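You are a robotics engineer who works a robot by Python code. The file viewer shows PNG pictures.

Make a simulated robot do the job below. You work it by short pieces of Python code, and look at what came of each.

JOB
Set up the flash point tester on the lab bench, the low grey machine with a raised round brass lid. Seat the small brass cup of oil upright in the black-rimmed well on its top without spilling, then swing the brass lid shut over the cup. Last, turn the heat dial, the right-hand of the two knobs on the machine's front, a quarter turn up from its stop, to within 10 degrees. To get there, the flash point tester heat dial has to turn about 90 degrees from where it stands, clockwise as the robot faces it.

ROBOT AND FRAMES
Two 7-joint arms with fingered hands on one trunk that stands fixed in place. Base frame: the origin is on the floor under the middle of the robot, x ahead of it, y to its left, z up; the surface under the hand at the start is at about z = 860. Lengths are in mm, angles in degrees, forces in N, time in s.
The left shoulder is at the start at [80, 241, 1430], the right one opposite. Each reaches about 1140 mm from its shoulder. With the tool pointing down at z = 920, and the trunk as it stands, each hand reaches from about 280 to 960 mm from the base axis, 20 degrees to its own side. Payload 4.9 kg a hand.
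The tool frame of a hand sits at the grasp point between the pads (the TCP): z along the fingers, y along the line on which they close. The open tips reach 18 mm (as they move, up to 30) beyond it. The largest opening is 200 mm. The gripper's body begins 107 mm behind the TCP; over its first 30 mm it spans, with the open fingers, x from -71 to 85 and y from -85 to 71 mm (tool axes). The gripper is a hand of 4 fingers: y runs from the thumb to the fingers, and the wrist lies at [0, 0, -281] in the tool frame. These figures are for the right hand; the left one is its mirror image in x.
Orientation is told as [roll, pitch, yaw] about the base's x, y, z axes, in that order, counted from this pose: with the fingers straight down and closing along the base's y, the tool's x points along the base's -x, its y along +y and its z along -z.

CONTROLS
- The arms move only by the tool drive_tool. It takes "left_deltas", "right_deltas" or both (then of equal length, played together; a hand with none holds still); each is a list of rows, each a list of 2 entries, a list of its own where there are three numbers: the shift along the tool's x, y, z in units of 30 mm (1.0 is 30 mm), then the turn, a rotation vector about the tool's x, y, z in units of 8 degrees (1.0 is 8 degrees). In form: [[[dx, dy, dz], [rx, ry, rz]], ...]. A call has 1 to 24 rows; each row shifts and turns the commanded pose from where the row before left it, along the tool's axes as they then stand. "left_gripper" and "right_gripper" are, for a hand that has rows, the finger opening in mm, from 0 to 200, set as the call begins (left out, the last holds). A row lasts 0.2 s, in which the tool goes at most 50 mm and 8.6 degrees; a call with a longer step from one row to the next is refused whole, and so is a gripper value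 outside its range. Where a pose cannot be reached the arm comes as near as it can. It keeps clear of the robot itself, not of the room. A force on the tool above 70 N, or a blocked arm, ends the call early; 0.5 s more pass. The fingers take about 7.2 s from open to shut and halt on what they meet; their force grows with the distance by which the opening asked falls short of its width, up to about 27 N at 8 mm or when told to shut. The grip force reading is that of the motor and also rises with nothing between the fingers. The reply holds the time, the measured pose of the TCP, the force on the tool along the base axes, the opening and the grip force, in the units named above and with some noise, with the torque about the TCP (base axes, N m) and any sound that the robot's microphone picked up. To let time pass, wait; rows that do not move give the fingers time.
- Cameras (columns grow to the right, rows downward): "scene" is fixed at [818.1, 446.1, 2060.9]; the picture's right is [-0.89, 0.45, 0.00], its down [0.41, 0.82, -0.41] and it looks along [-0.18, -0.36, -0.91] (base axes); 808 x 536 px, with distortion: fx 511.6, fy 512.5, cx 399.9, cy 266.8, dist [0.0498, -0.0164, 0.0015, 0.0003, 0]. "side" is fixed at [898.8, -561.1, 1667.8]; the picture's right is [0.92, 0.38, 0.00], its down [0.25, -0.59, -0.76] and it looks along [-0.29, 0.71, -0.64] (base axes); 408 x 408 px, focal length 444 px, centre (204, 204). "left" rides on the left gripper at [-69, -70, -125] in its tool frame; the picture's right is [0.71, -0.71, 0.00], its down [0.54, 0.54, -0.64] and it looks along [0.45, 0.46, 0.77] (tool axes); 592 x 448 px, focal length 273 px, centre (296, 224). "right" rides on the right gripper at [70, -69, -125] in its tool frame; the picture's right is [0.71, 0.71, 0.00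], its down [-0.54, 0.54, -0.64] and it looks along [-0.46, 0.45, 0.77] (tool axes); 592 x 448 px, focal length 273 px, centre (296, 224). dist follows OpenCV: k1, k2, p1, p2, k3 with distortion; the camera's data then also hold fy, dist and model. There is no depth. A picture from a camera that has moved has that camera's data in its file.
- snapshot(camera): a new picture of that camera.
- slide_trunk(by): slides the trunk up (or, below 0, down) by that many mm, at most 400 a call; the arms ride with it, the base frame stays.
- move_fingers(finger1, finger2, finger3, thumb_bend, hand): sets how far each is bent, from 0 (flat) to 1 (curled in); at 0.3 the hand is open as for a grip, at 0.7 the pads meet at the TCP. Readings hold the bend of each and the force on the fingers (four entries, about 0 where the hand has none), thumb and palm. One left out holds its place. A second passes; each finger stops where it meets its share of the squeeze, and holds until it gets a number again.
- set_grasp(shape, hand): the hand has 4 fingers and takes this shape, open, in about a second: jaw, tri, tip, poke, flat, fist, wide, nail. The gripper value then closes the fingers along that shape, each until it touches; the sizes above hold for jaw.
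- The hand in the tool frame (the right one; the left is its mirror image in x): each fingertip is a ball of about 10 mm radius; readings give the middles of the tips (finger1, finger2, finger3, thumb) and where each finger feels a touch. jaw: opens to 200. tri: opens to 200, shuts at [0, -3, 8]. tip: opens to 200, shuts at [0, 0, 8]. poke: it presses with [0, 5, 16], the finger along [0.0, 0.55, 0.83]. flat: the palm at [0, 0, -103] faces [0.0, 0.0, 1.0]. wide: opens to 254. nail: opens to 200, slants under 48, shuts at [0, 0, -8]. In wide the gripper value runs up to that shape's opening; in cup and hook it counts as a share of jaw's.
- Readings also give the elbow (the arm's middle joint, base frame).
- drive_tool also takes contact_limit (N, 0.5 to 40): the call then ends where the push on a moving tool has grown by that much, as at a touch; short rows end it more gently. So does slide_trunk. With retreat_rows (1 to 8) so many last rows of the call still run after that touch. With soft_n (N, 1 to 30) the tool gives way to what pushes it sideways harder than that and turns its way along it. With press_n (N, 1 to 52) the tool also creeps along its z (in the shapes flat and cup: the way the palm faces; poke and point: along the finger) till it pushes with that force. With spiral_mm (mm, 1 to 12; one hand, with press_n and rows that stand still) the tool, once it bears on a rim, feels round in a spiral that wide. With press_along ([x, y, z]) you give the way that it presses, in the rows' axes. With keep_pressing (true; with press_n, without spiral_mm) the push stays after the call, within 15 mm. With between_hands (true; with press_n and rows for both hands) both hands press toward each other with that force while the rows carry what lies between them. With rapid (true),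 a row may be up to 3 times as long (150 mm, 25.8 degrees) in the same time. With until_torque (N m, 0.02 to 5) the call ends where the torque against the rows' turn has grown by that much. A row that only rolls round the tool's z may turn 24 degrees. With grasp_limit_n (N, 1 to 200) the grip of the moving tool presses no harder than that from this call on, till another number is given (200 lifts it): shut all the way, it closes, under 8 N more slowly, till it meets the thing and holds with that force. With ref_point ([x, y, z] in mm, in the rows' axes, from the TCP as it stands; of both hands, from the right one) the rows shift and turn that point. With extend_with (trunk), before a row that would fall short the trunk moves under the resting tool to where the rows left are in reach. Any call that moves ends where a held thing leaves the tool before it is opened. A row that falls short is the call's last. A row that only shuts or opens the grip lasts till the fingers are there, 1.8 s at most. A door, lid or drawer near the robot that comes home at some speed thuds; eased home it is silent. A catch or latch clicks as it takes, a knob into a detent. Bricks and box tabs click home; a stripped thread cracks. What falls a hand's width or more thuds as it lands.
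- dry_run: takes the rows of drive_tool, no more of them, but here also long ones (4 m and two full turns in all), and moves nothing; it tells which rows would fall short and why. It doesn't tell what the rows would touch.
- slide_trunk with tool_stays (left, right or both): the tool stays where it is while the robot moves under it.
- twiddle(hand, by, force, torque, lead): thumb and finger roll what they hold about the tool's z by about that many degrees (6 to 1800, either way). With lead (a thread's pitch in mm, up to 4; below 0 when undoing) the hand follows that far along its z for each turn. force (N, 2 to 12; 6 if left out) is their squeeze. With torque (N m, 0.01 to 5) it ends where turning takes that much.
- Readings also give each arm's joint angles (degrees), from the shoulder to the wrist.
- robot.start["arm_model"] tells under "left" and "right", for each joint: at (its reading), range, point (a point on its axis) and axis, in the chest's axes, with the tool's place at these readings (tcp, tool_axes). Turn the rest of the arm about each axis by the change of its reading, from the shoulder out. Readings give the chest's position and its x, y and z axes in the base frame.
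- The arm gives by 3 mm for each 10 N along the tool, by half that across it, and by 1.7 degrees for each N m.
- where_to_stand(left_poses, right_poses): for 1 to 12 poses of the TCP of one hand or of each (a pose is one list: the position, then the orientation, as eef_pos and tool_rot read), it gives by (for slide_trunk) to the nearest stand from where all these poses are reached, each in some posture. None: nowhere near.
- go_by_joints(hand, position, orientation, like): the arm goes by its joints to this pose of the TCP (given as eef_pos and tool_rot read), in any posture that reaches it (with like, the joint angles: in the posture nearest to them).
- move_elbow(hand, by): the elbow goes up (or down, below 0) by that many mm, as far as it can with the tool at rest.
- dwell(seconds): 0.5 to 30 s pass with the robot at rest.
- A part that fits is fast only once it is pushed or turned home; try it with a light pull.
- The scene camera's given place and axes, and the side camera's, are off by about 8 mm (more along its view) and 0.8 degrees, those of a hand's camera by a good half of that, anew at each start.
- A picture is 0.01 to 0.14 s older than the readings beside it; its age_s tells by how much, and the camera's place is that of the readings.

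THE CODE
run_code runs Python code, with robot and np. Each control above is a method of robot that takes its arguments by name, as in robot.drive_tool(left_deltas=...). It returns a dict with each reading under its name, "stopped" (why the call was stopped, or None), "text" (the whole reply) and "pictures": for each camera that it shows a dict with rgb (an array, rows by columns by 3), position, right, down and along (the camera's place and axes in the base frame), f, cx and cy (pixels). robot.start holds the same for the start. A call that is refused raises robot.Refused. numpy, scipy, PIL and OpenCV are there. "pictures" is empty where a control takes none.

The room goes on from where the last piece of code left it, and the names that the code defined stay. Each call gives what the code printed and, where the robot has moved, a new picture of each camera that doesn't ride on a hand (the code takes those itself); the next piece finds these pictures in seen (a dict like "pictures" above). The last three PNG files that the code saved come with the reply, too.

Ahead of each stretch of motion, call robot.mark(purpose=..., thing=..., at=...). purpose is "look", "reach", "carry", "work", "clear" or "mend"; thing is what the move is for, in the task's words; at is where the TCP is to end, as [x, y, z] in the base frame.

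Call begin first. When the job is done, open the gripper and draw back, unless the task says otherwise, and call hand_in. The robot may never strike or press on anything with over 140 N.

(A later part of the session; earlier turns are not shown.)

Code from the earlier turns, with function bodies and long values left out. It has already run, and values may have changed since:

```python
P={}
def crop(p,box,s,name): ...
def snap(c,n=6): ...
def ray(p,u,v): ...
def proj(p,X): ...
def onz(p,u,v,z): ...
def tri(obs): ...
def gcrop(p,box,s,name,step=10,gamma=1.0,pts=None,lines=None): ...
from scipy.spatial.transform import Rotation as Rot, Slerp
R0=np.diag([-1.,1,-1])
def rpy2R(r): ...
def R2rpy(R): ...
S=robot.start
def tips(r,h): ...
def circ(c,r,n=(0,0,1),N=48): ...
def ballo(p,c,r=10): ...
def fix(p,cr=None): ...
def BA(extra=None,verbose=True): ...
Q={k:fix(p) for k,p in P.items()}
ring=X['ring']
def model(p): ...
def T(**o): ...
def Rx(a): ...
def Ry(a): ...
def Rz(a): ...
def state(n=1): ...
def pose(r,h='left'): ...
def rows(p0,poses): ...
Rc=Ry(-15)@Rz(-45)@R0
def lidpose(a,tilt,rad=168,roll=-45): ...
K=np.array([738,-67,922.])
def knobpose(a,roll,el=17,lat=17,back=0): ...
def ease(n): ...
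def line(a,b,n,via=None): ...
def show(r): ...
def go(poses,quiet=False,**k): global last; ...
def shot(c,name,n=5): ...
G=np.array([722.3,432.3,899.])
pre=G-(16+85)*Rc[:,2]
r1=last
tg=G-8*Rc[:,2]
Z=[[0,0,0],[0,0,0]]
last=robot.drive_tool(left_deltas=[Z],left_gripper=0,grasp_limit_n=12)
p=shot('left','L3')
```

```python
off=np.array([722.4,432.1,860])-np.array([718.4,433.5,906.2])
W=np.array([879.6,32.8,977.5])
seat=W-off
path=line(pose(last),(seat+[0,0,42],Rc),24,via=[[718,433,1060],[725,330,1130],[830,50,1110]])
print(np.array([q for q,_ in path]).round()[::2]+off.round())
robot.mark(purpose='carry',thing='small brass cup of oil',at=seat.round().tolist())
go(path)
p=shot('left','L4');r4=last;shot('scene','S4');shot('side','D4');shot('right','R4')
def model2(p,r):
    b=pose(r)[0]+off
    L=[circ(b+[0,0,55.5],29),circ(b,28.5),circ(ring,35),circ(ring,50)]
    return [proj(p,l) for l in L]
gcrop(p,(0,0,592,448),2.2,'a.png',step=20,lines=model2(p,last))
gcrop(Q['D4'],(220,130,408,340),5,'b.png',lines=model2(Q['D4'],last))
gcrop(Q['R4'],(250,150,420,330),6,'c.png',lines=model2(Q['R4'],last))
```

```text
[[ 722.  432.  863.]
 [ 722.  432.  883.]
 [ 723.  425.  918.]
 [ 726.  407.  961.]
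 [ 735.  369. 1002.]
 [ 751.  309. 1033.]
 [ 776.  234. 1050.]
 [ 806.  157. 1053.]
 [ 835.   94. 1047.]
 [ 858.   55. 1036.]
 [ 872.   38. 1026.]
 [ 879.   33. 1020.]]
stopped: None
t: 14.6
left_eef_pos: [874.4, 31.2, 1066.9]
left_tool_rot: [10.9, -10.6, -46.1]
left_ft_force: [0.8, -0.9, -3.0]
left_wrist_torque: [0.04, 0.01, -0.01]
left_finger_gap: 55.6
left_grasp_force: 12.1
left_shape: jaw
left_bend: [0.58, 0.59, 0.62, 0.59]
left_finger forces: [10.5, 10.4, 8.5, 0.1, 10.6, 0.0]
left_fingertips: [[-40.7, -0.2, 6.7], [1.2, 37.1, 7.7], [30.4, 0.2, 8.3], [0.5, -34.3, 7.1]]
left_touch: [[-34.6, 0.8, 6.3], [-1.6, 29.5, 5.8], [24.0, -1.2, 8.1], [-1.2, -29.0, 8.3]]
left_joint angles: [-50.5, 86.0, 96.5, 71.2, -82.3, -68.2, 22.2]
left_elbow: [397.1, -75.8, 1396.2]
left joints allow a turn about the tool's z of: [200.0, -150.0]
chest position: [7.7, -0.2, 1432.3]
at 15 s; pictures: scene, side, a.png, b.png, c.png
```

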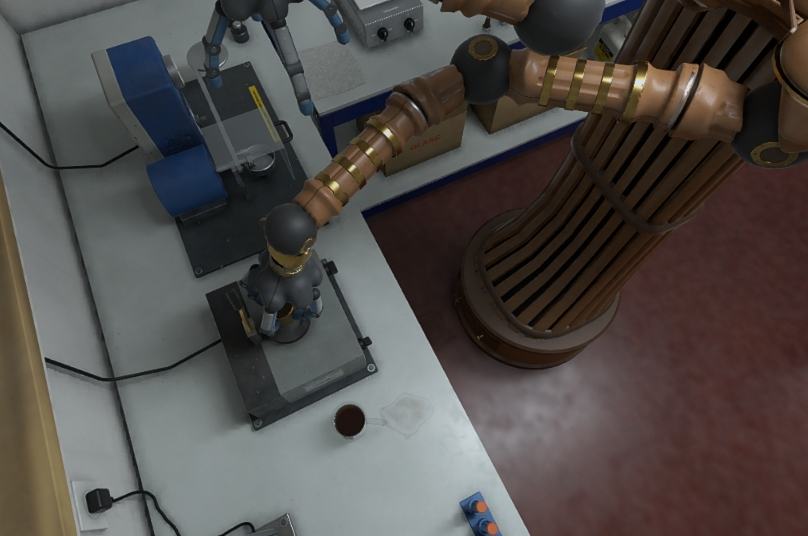

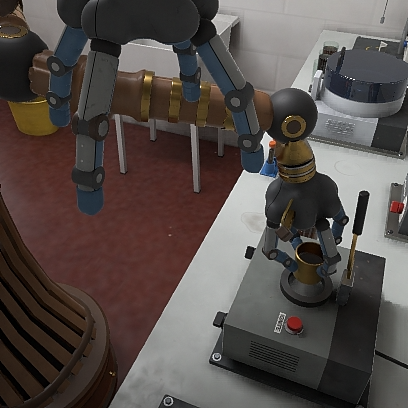

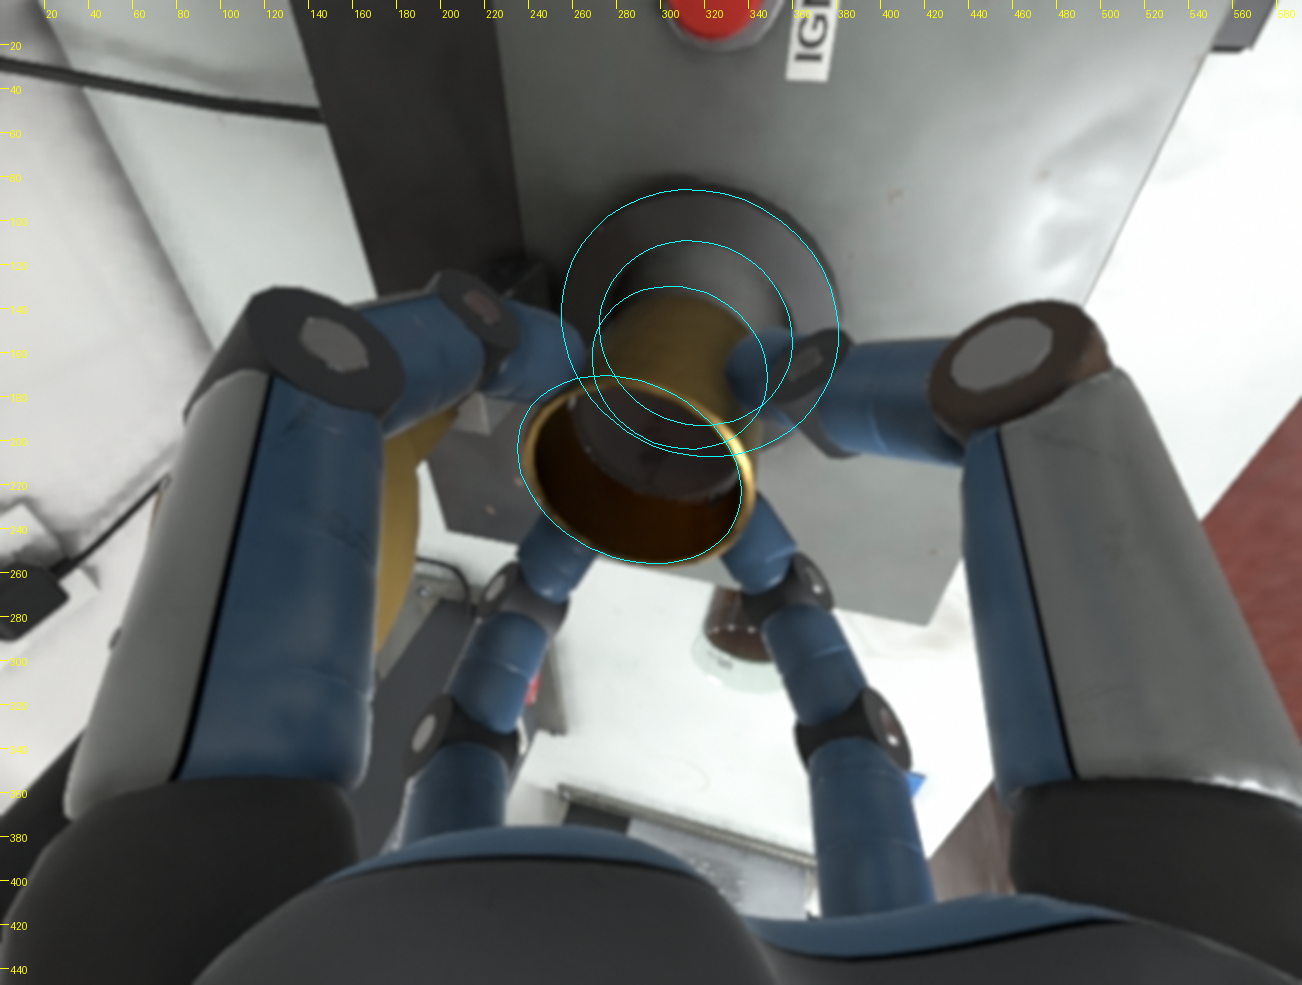

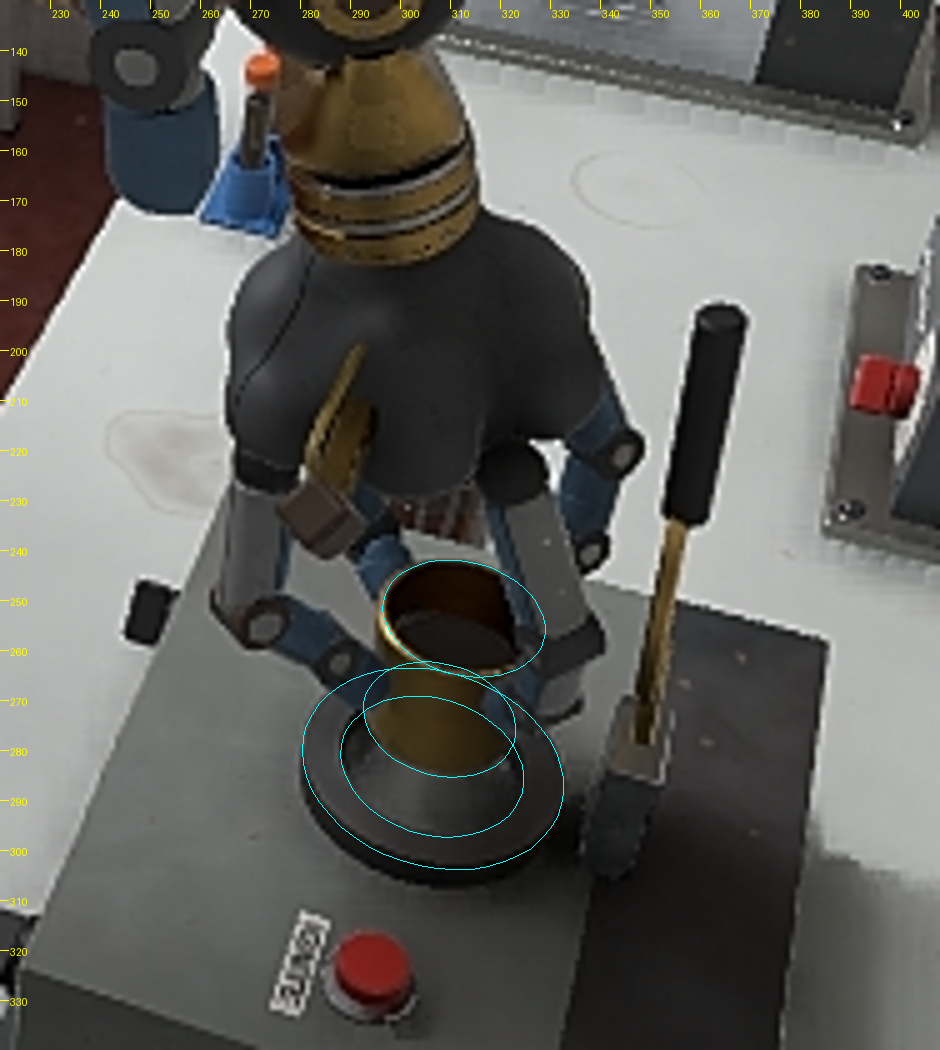

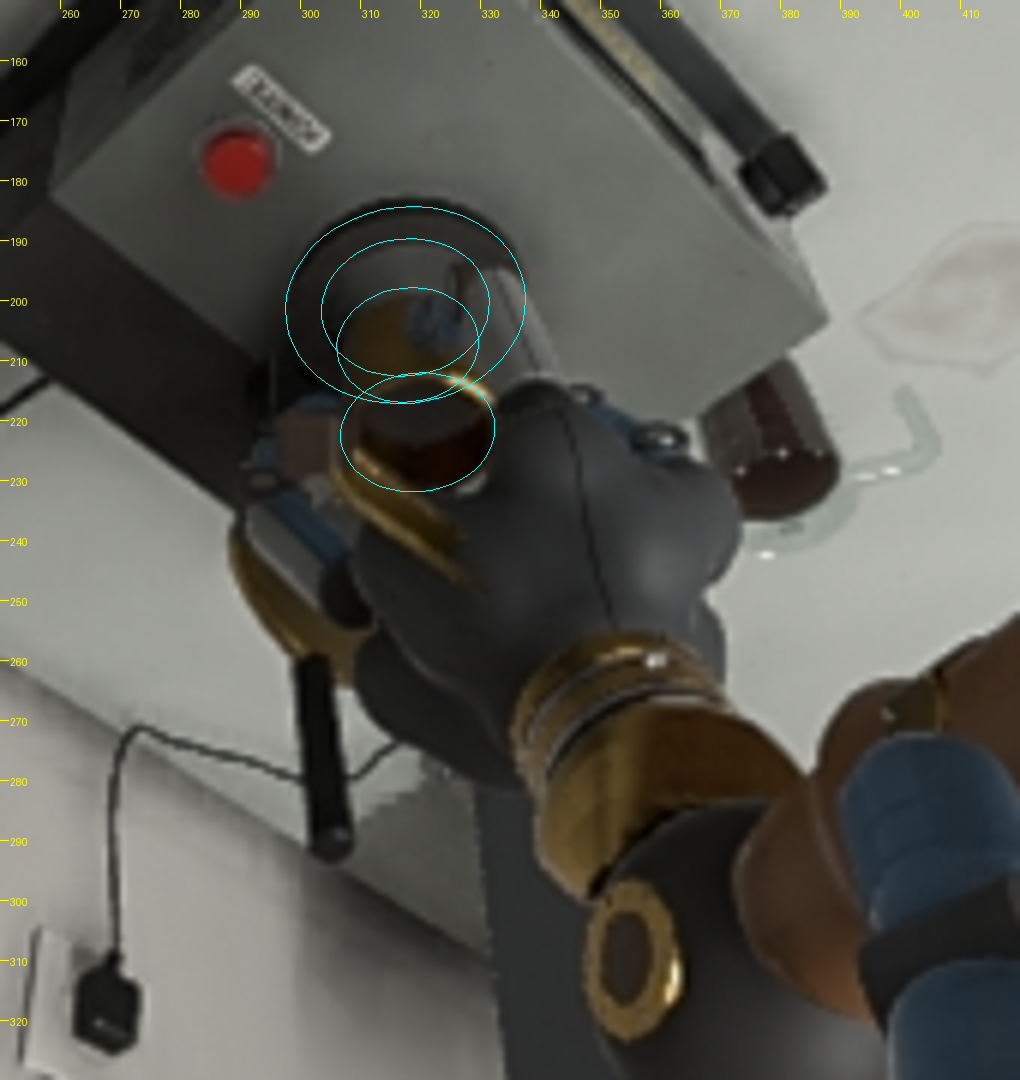

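```python
tg=seat+[1,0,-4]
robot.mark(purpose='carry',thing='small brass cup of oil',at=(seat+[1,0,0]).round().tolist())
go(line(pose(last),(tg,Rc),13,via=[seat+[1,0,28],seat+[1,0,8]]),contact_limit=3.5)
p=shot('left','L5');r5=last;shot('side','D5')
gcrop(p,(150,60,450,300),4,'a.png',step=20,gamma=.6,lines=model2(p,last))
gcrop(Q['D5'],(250,200,390,340),7,'b.png',gamma=.7,lines=model2(Q['D5'],last))
```

```text
stopped: stopped in row 12 (left hand): the force on the tool changed by as much as was asked; the commanded pose now lies on the row's line, as far along as the tool got
t: 17.6
left_eef_pos: [875.8, 34.3, 1026.4]
left_tool_rot: [10.9, -10.5, -46.1]
left_ft_force: [-0.8, 0.5, -1.6]
left_wrist_torque: [-0.01, 0.03, -0.03]
left_finger_gap: 54.8
left_grasp_force: 12.0
left_shape: jaw
left_bend: [0.58, 0.59, 0.61, 0.59]
left_finger forces: [10.6, 10.8, 8.1, 0.1, 11.1, 0.1]
left_fingertips: [[-40.7, -0.2, 6.7], [0.4, 37.1, 7.7], [30.4, 0.2, 8.3], [0.5, -34.3, 7.1]]
left_touch: [[-34.5, 1.1, 5.5], [-0.1, 29.6, 5.7], [23.8, -1.2, 9.1], [-0.5, -28.0, 9.2]]
left_joint angles: [-49.2, 83.4, 98.0, 68.9, -80.7, -65.8, 22.5]
left_elbow: [398.4, -66.7, 1374.9]
left joints allow a turn about the tool's z of: [200.0, -140.0]
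chest position: [8.3, -1.5, 1433.4]
stopped in row 12 (left hand): the force on the tool changed by as much as was asked; the commanded pose now lies on the row's line, as far along as the tool got
at 18 s; pictures: scene, side, a.png, b.png
```

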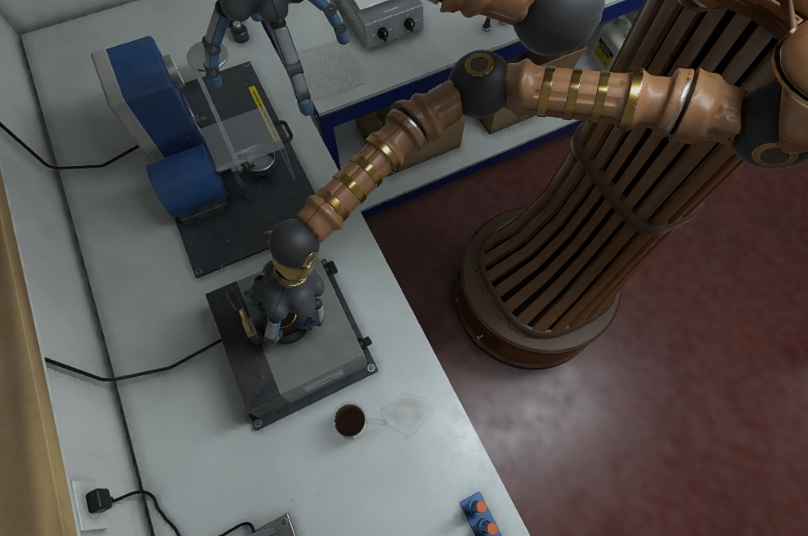

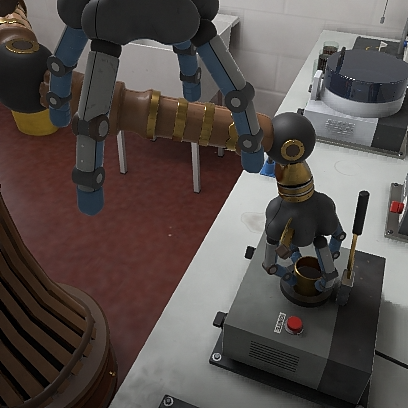

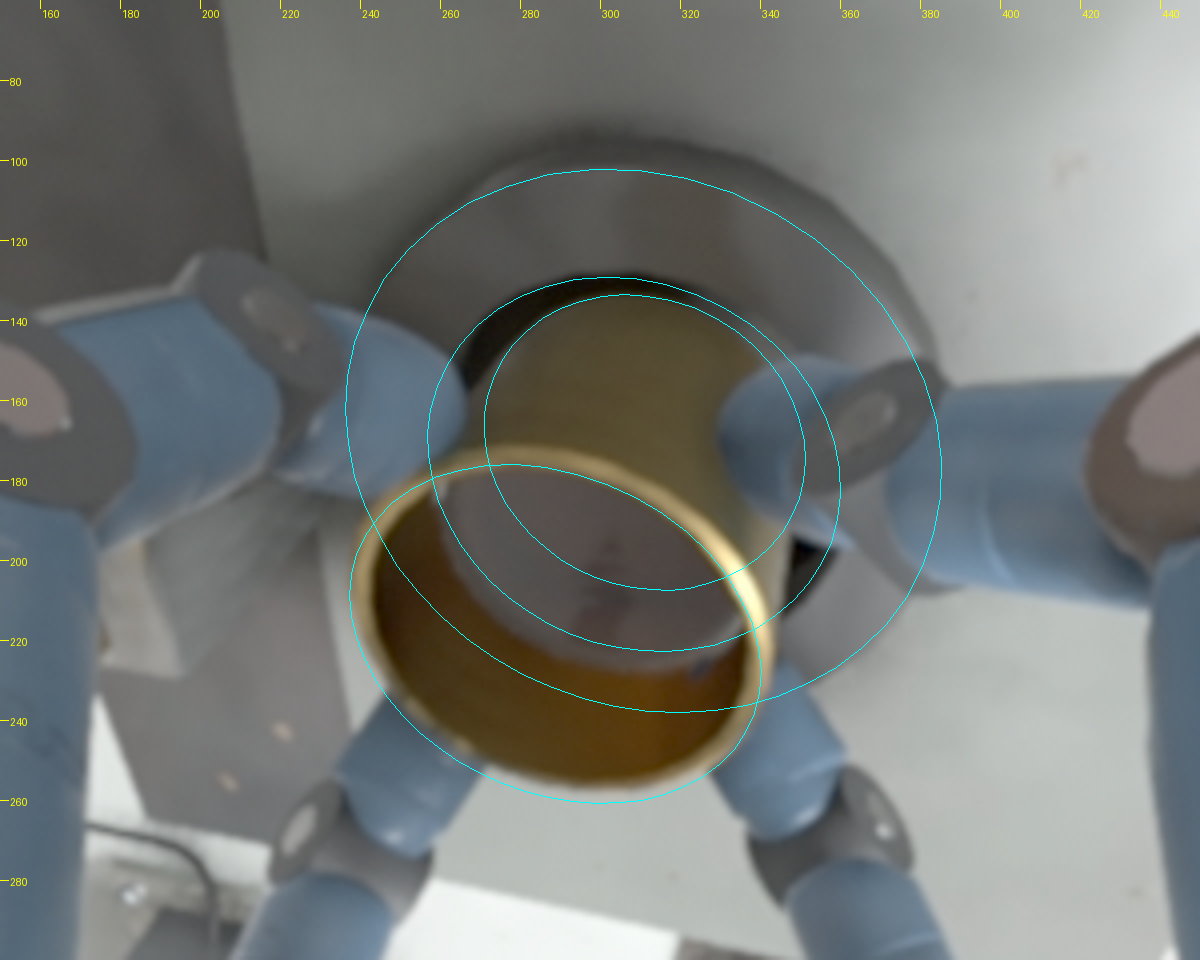

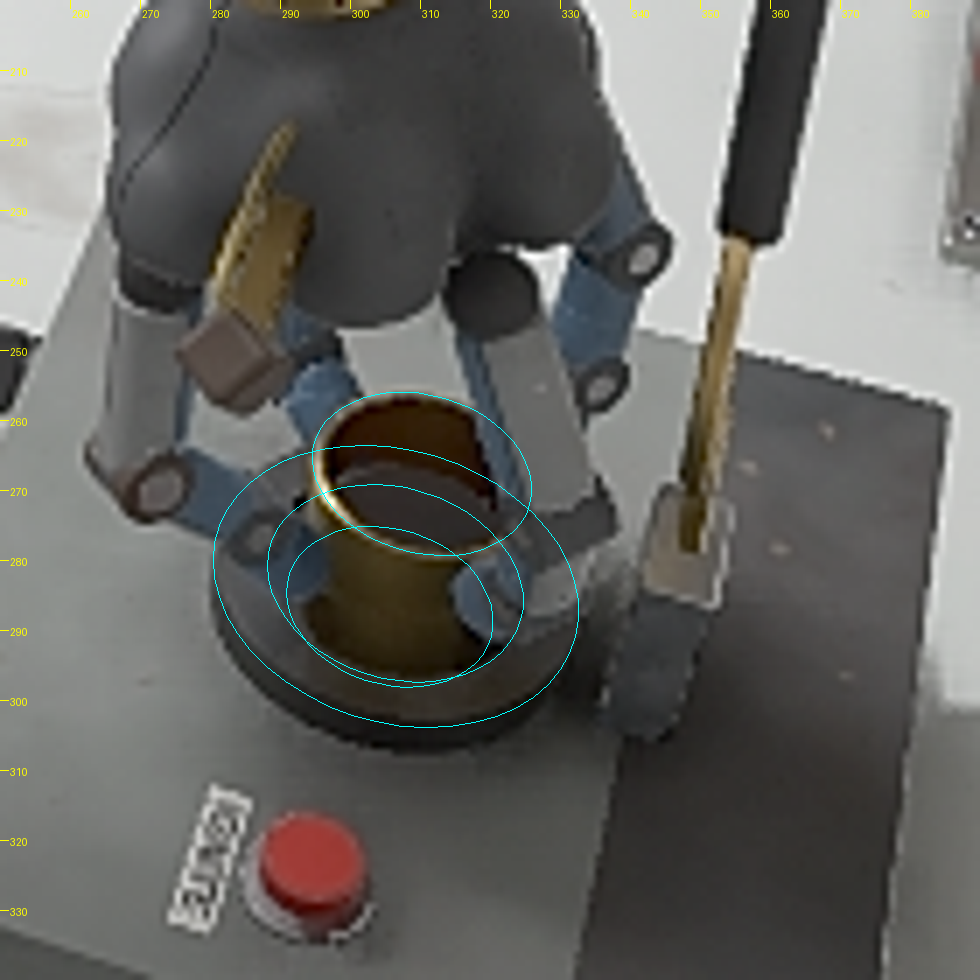

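```python
p0=pose(last)
tg=(np.array([852,33,1165.]),Ry(-23)@Rz(-45)@R0)
robot.mark(purpose='clear',thing='small brass cup of oil',at=tg[0].tolist())
go([p0]*4+line(p0,tg,11,via=[[871,34,1070]]),left_gripper=78)
p=shot('left','L6');r6=last;shot('side','D6');shot('right','R6');shot('scene','S6')
H=np.array([949.3,32,1038])
def lidmodel(p,a):
    u=np.array([-np.cos(np.radians(a)),0,np.sin(np.radians(a))]);n=np.array([u[2],0,-u[0]])
    L=[circ(H+70*u-3*n,42,n),circ(H+112*u,8,u),circ(H+193*u,8,u),np.array([H,H+193*u]),circ(ring,35),circ(ring,50),circ([879.6,32.6,1034.5],29)]
    return [proj(p,l) for l in L]
gcrop(p,(0,0,592,448),2.2,'a.png',step=20,lines=lidmodel(p,85.2))
gcrop(Q['D6'],(220,130,408,340),5,'b.png',lines=lidmodel(Q['D6'],85.2))
```

```text
stopped: None
t: 22.0
left_eef_pos: [852.6, 33.7, 1165.8]
left_tool_rot: [16.5, -16.0, -47.6]
left_ft_force: [-0.9, -0.4, -0.6]
left_wrist_torque: [0.02, 0.02, 0.03]
left_finger_gap: 78.8
left_grasp_force: 0.1
left_shape: jaw
left_bend: [0.54, 0.54, 0.54, 0.54]
left_finger forces: [0.0, 0.1, 0.0, 0.0, 0.1, 0.1]
left_fingertips: [[-49.3, 0.2, 7.2], [-0.6, 47.9, 8.6], [48.7, 0.3, 8.0], [0.0, -49.1, 7.7]]
left_joint angles: [-58.2, 89.0, 89.4, 85.6, -77.7, -70.2, 15.3]
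left_elbow: [349.9, -118.0, 1422.9]
left joints allow a turn about the tool's z of: [280.0, -10.0]
chest position: [7.6, -0.9, 1433.5]
at 22 s; pictures: scene, side, a.png, b.png
```

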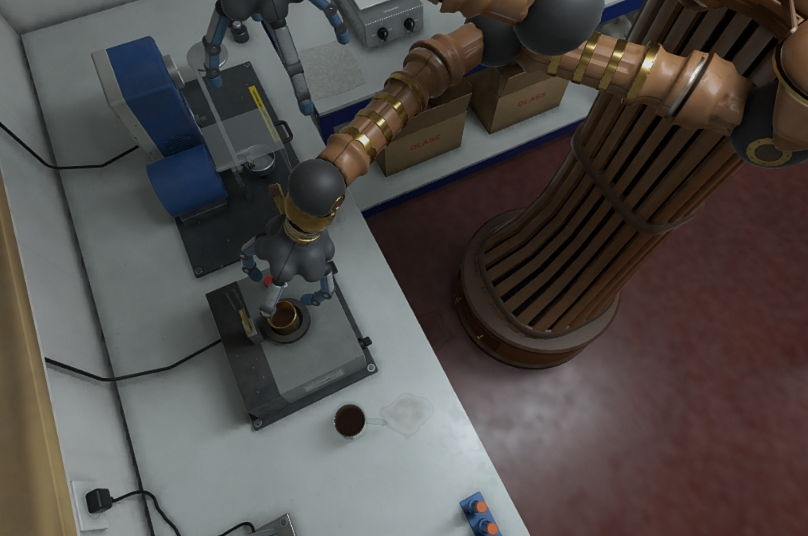

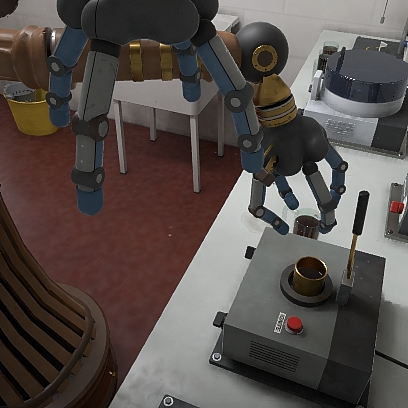

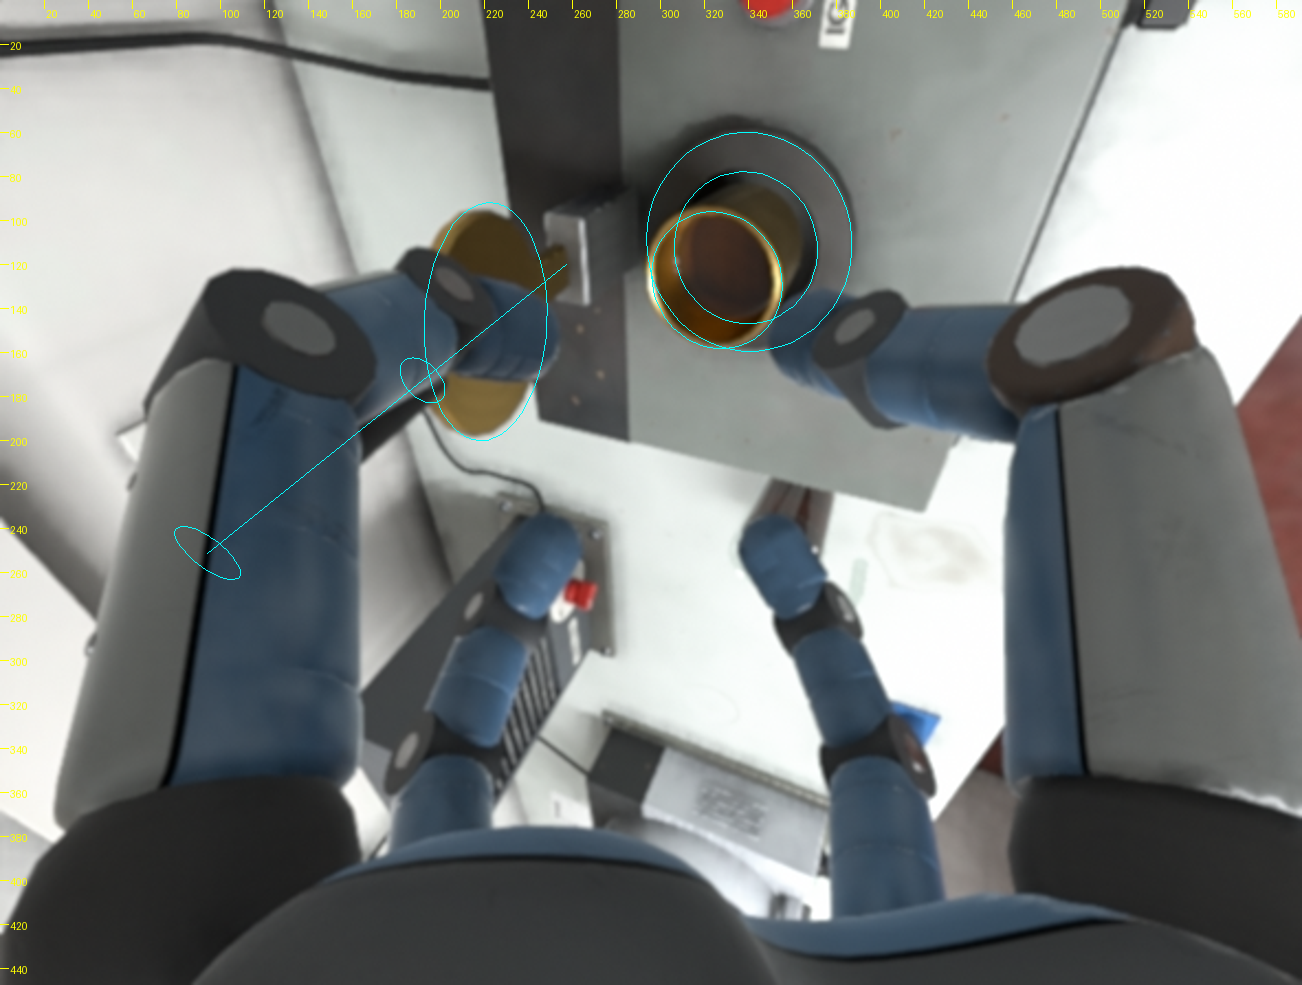

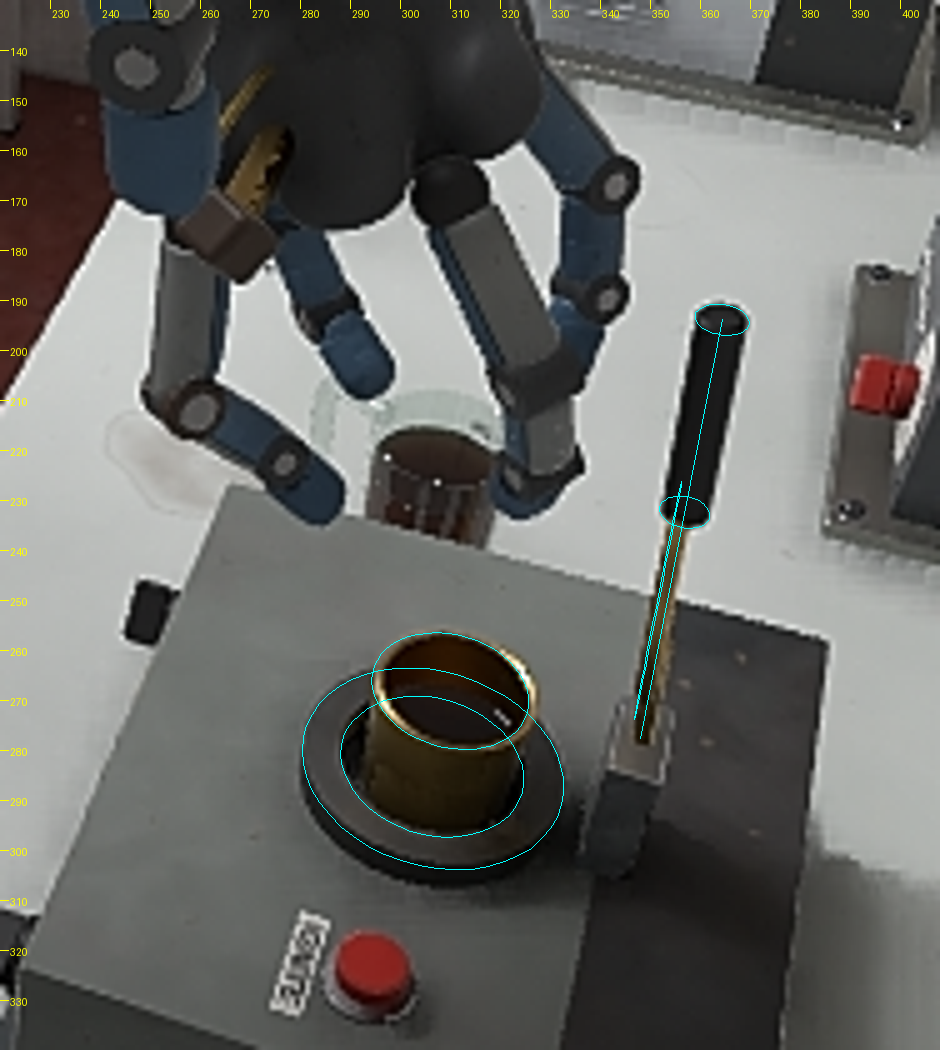

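```python
def lidpose(a,tilt,rad=168,roll=-45):
    R=Ry(-tilt)@Rz(roll)@R0
    c=H+rad*np.array([-np.cos(np.radians(a)),0,np.sin(np.radians(a))]); return c-8*R[:,2],R
def knobpose(a,roll=90,el=17,lat=17,back=0):
    R=Rx(a)@Rz(-lat)@Ry(-(90-el))@Rz(roll)@R0
    return K-(8+back)*R[:,2],R
H=np.array([949.3,32.3,1039])
for t0 in (30,38):
    g=lidpose(85.2,t0)
    seq=line(pose(last),g,4,via=[[870,33,1215]])+[lidpose(a,72+(t0-72)*a/85.2) for a in (70,55,40,25,10,0)]+[lidpose(0,72,240),knobpose(0,back=60),knobpose(0),knobpose(45),knobpose(90),knobpose(90,back=80)]
    print(t0,robot.dry_run(left_deltas=rows(pose(last),seq))['text'])
print(last['right_elbow'],last['right_eef_pos'])
```

```text
30 every row is in reach
left fingertips at the last pose, as now bent (base frame): [[680.0, -91.0, 990.0], [653.0, -45.0, 946.0], [652.0, -91.0, 896.0], [680.0, -138.0, 939.0]]
38 every row is in reach
left fingertips at the last pose, as now bent (base frame): [[680.0, -91.0, 990.0], [653.0, -45.0, 947.0], [652.0, -91.0, 896.0], [680.0, -138.0, 939.0]]
[388.3, 37.7, 1598.0] [703.7, -219.3, 1427.8]
at 22 s; pictures: scene, side
```

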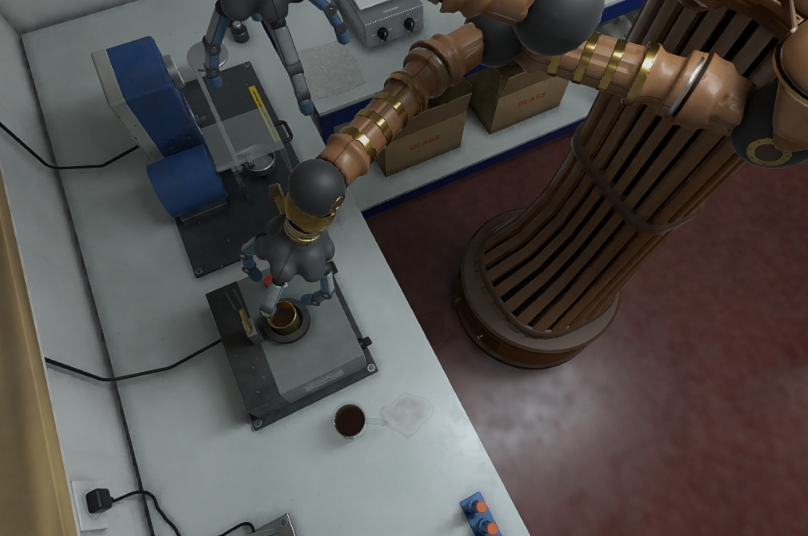

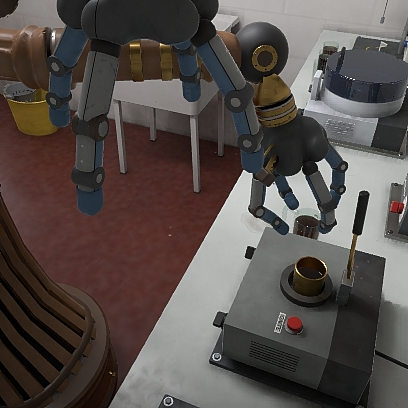

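```python
g=lidpose(85.2,30)
robot.mark(purpose='reach',thing='brass lid',at=g[0].round().tolist())
go(line(pose(last),g,10,via=[[868,32.5,1215]]),left_gripper=54)
p=shot('left','L7');r7=last;shot('side','D7');shot('right','R7')
gcrop(p,(100,60,500,360),3,'a.png',step=20,lines=lidmodel(p,85.2))
gcrop(Q['D7'],(280,120,408,260),7,'b.png',lines=lidmodel(Q['D7'],85.2))
print(g[0],tips(last,'left').mean(0))
```

```text
stopped: None
t: 24.3
left_eef_pos: [931.3, 33.2, 1211.5]
left_tool_rot: [22.1, -20.4, -48.9]
left_ft_force: [0.6, 0.0, 0.2]
left_wrist_torque: [-0.04, -0.03, 0.03]
left_finger_gap: 53.4
left_grasp_force: 0.2
left_shape: jaw
left_bend: [0.59, 0.59, 0.59, 0.59]
left_finger forces: [0.1, 0.0, 0.0, 0.0, 0.0, 0.0]
left_fingertips: [[-36.2, 0.1, 8.1], [0.2, 37.0, 7.6], [35.1, 0.7, 8.4], [-0.2, -37.6, 8.2]]
left_joint angles: [-51.8, 87.2, 82.5, 74.7, -73.6, -68.6, 21.2]
left_elbow: [388.5, -84.1, 1416.5]
left joints allow a turn about the tool's z of: [270.0, -80.0]
chest position: [7.5, -0.5, 1432.9]
[ 931.24212232   32.3        1213.33900358] [ 935.50375415   33.07304377 1204.60100854]
at 24 s; pictures: scene, side, a.png, b.png
```

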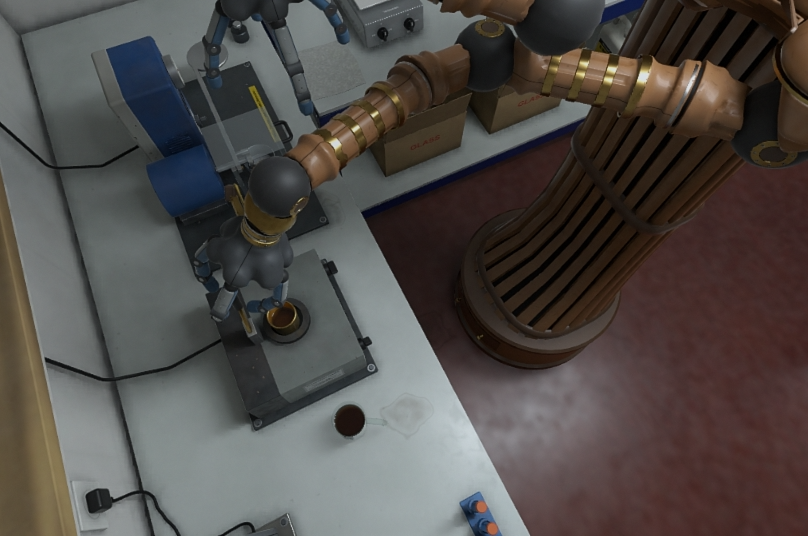

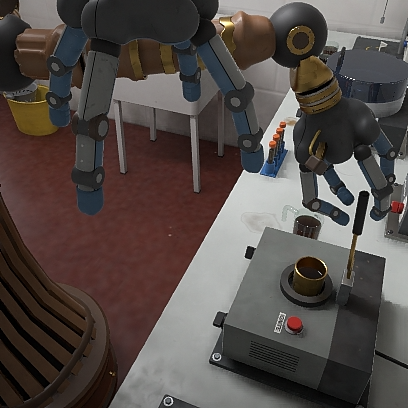

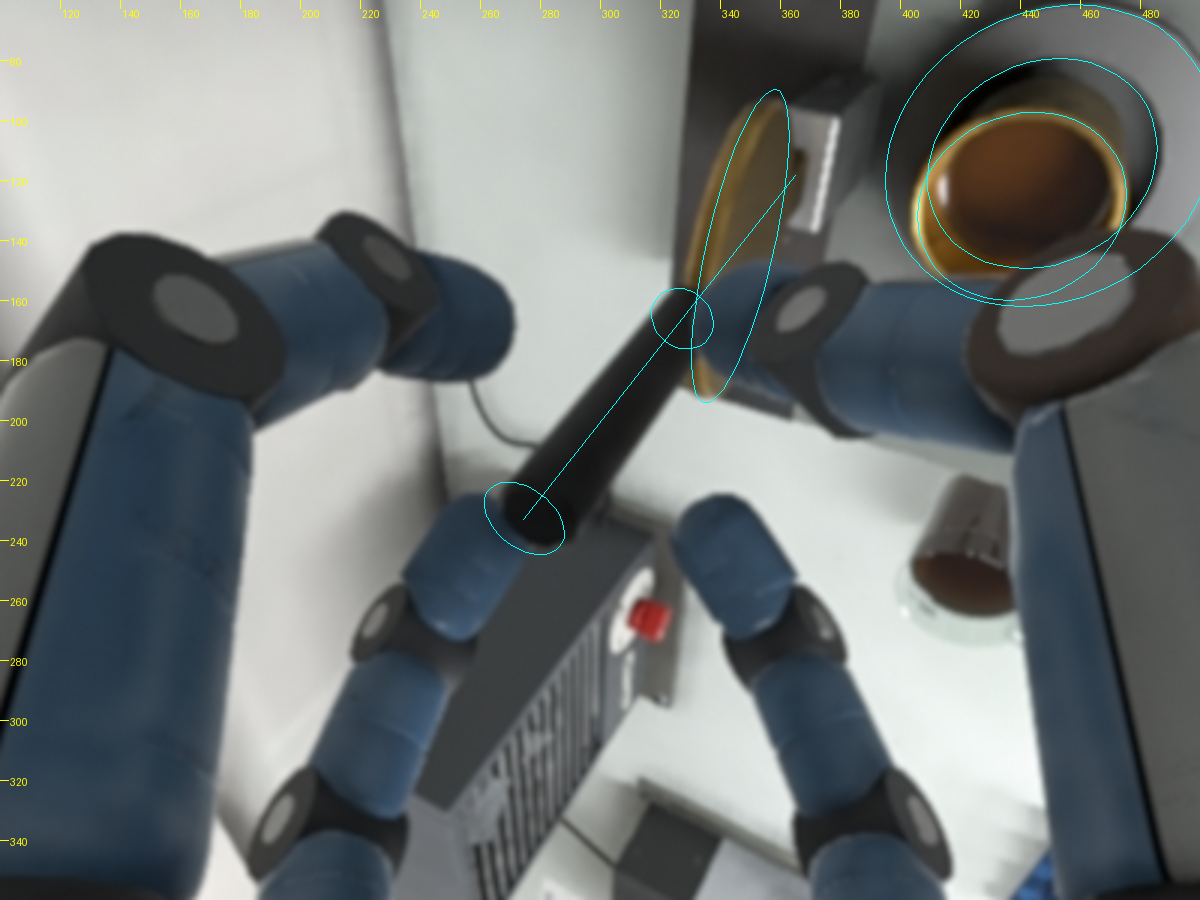

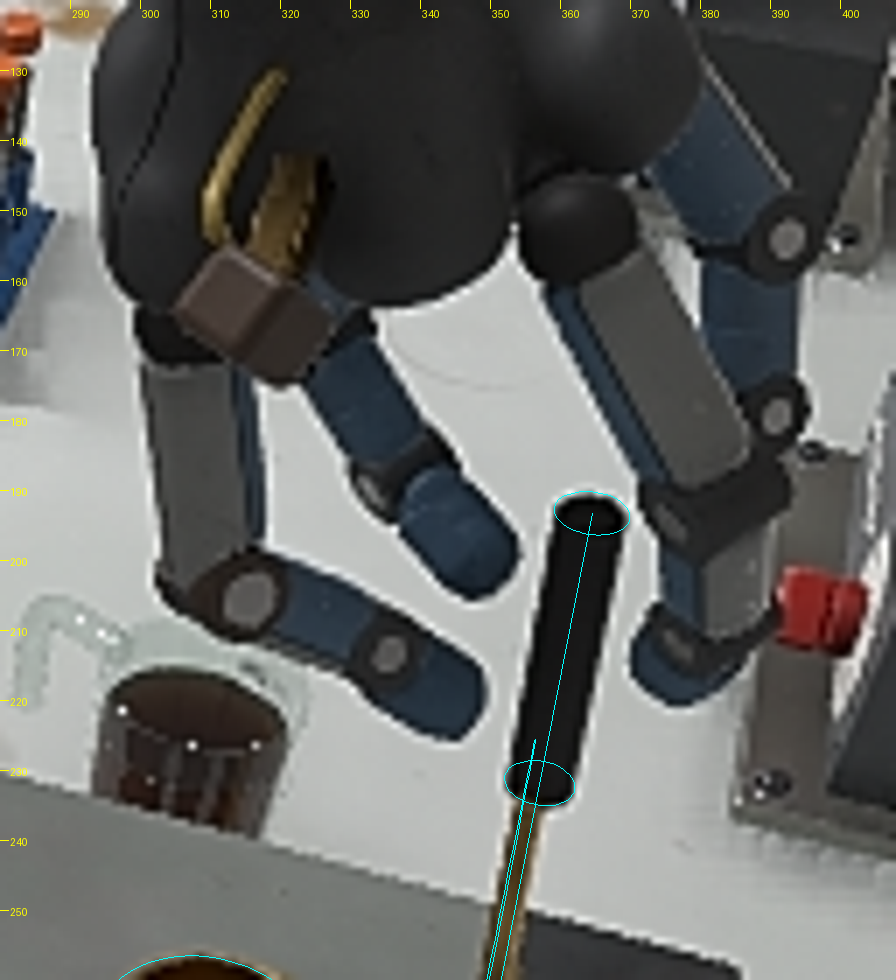

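```python
last=robot.drive_tool(left_deltas=[Z],left_gripper=0,grasp_limit_n=4);show(last)
p=shot('left','L8');r8=last
gcrop(p,(100,60,500,360),3,'a.png',step=20,lines=lidmodel(p,85.2))
print(tips(last,'left').mean(0))
```

```text
stopped: None
t: 26.5
left_eef_pos: [931.4, 30.9, 1211.8]
left_tool_rot: [22.1, -20.7, -48.8]
left_ft_force: [-1.1, -1.9, -0.3]
left_mean force: [-0.19, -0.11, 0.0]
left_wrist_torque: [0.03, 0.0, 0.01]
left_finger_gap: 12.5
left_grasp_force: 2.8
left_shape: jaw
left_bend: [0.66, 0.68, 0.68, 0.67]
left_finger forces: [3.7, 2.2, 3.4, 0.1, 3.5, 0.1]
left_fingertips: [[-19.1, -0.2, 8.0], [-0.4, 16.5, 8.3], [13.8, 0.0, 8.5], [-0.3, -16.5, 8.6]]
left_touch: [[-11.0, 1.4, 7.4], [-0.9, 8.2, 6.3], [7.4, 0.0, 10.8], [0.0, -9.8, 9.8]]
left_joint angles: [-51.9, 87.2, 82.5, 74.7, -73.5, -68.6, 21.2]
left_elbow: [389.0, -84.4, 1418.6]
left joints allow a turn about the tool's z of: [270.0, -80.0]
chest position: [7.3, -0.8, 1432.9]
[ 936.45875839   29.82037279 1205.07553952]
at 27 s; pictures: scene, side, a.png
```

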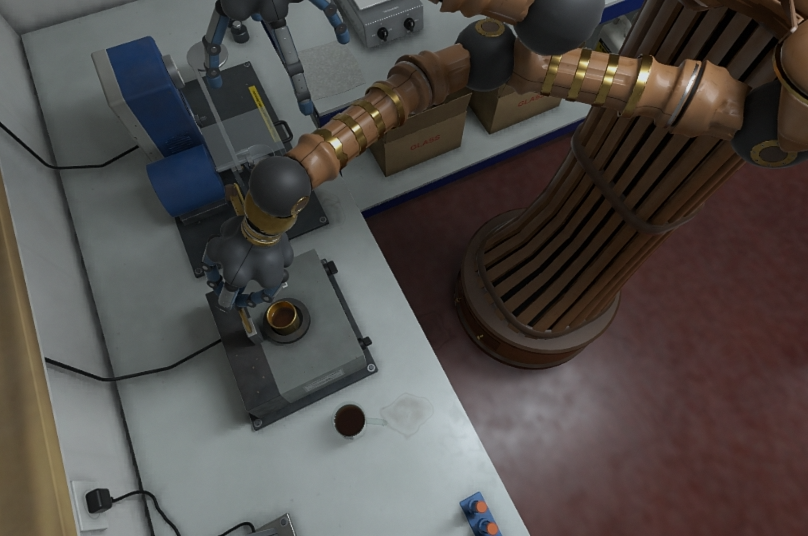

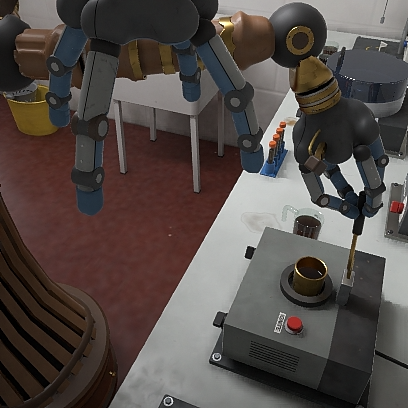

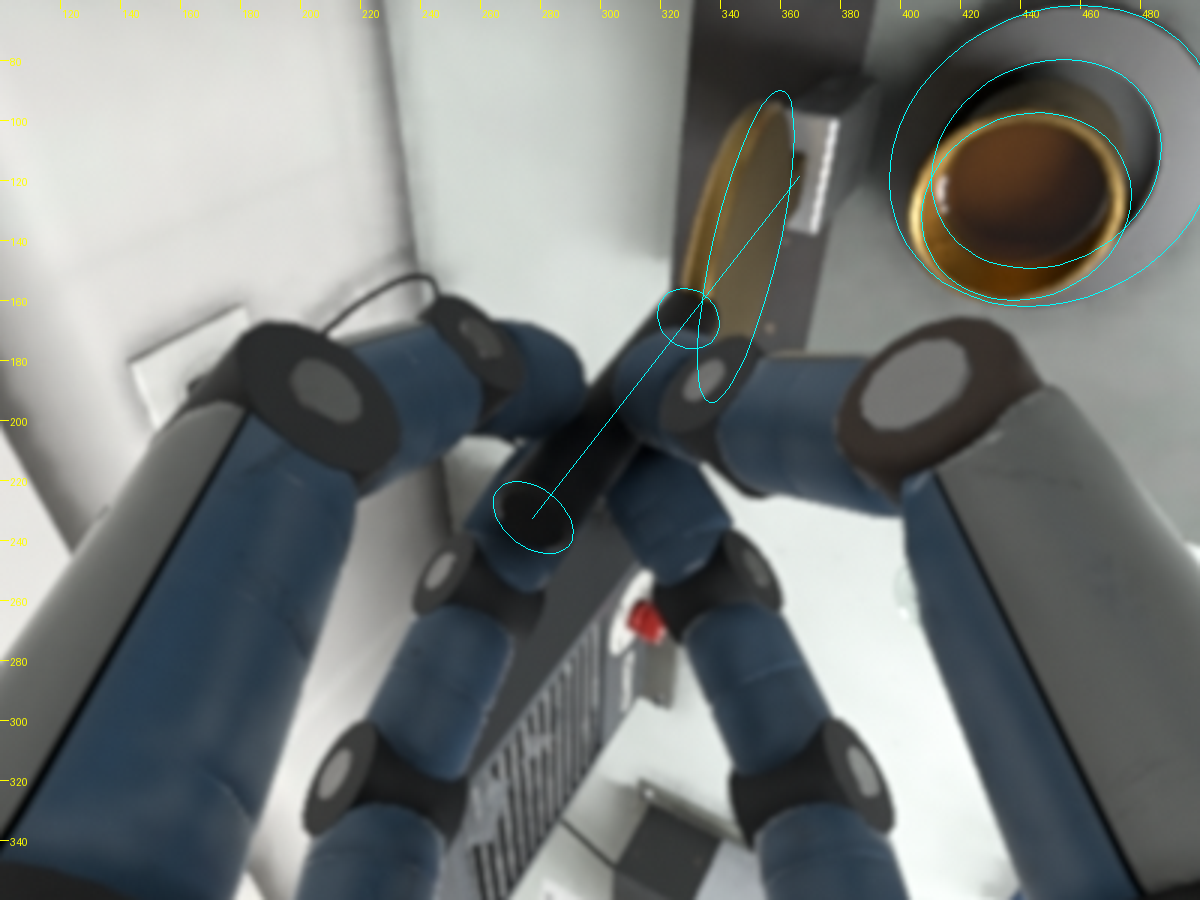

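```python
tilt=lambda a:72+(30-72)*a/85.2
RAD=166.4
robot.mark(purpose='work',thing='brass lid',at=lidpose(0,72,RAD)[0].round().tolist())
A=85.2+(6-85.2)*ease(22)
last=robot.drive_tool(left_deltas=rows(lidpose(85.2,30,RAD),[lidpose(a,tilt(a),RAD) for a in A]));show(last)
print(lidpose(6,tilt(6),RAD)[0])
p=shot('left','L9');r9=last;shot('side','D9');shot('right','R9')
gcrop(p,(0,0,592,448),2.2,'a.png',step=20,lines=lidmodel(p,6))
gcrop(Q['D9'],(170,180,390,360),5,'b.png',lines=lidmodel(Q['D9'],6))
```

```text
stopped: None
t: 31.1
left_eef_pos: [777.1, 32.1, 1061.4]
left_tool_rot: [61.9, -41.4, -70.3]
left_ft_force: [2.4, -0.9, -0.8]
left_wrist_torque: [-0.04, -0.08, 0.04]
left_finger_gap: 11.4
left_grasp_force: 4.0
left_shape: jaw
left_bend: [0.67, 0.68, 0.68, 0.67]
left_finger forces: [4.9, 2.8, 3.8, 0.1, 3.7, 0.0]
left_fingertips: [[-17.4, -0.4, 9.0], [-0.4, 15.1, 7.9], [14.0, 0.8, 7.9], [-0.3, -16.5, 8.6]]
left_touch: [[-10.2, -0.7, 9.6], [0.9, 7.1, 9.2], [6.5, -0.7, 6.7], [-0.7, -9.0, 7.3]]
left_joint angles: [-90.4, 51.4, 100.9, 112.3, -9.7, -34.9, 1.2]
left_elbow: [116.6, -104.9, 1145.1]
left joints allow a turn about the tool's z of: [240.0, -100.0]
chest position: [6.3, 0.1, 1431.8]
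[ 776.34080096   32.3        1059.25497126]
at 31 s; pictures: scene, side, a.png, b.png
```

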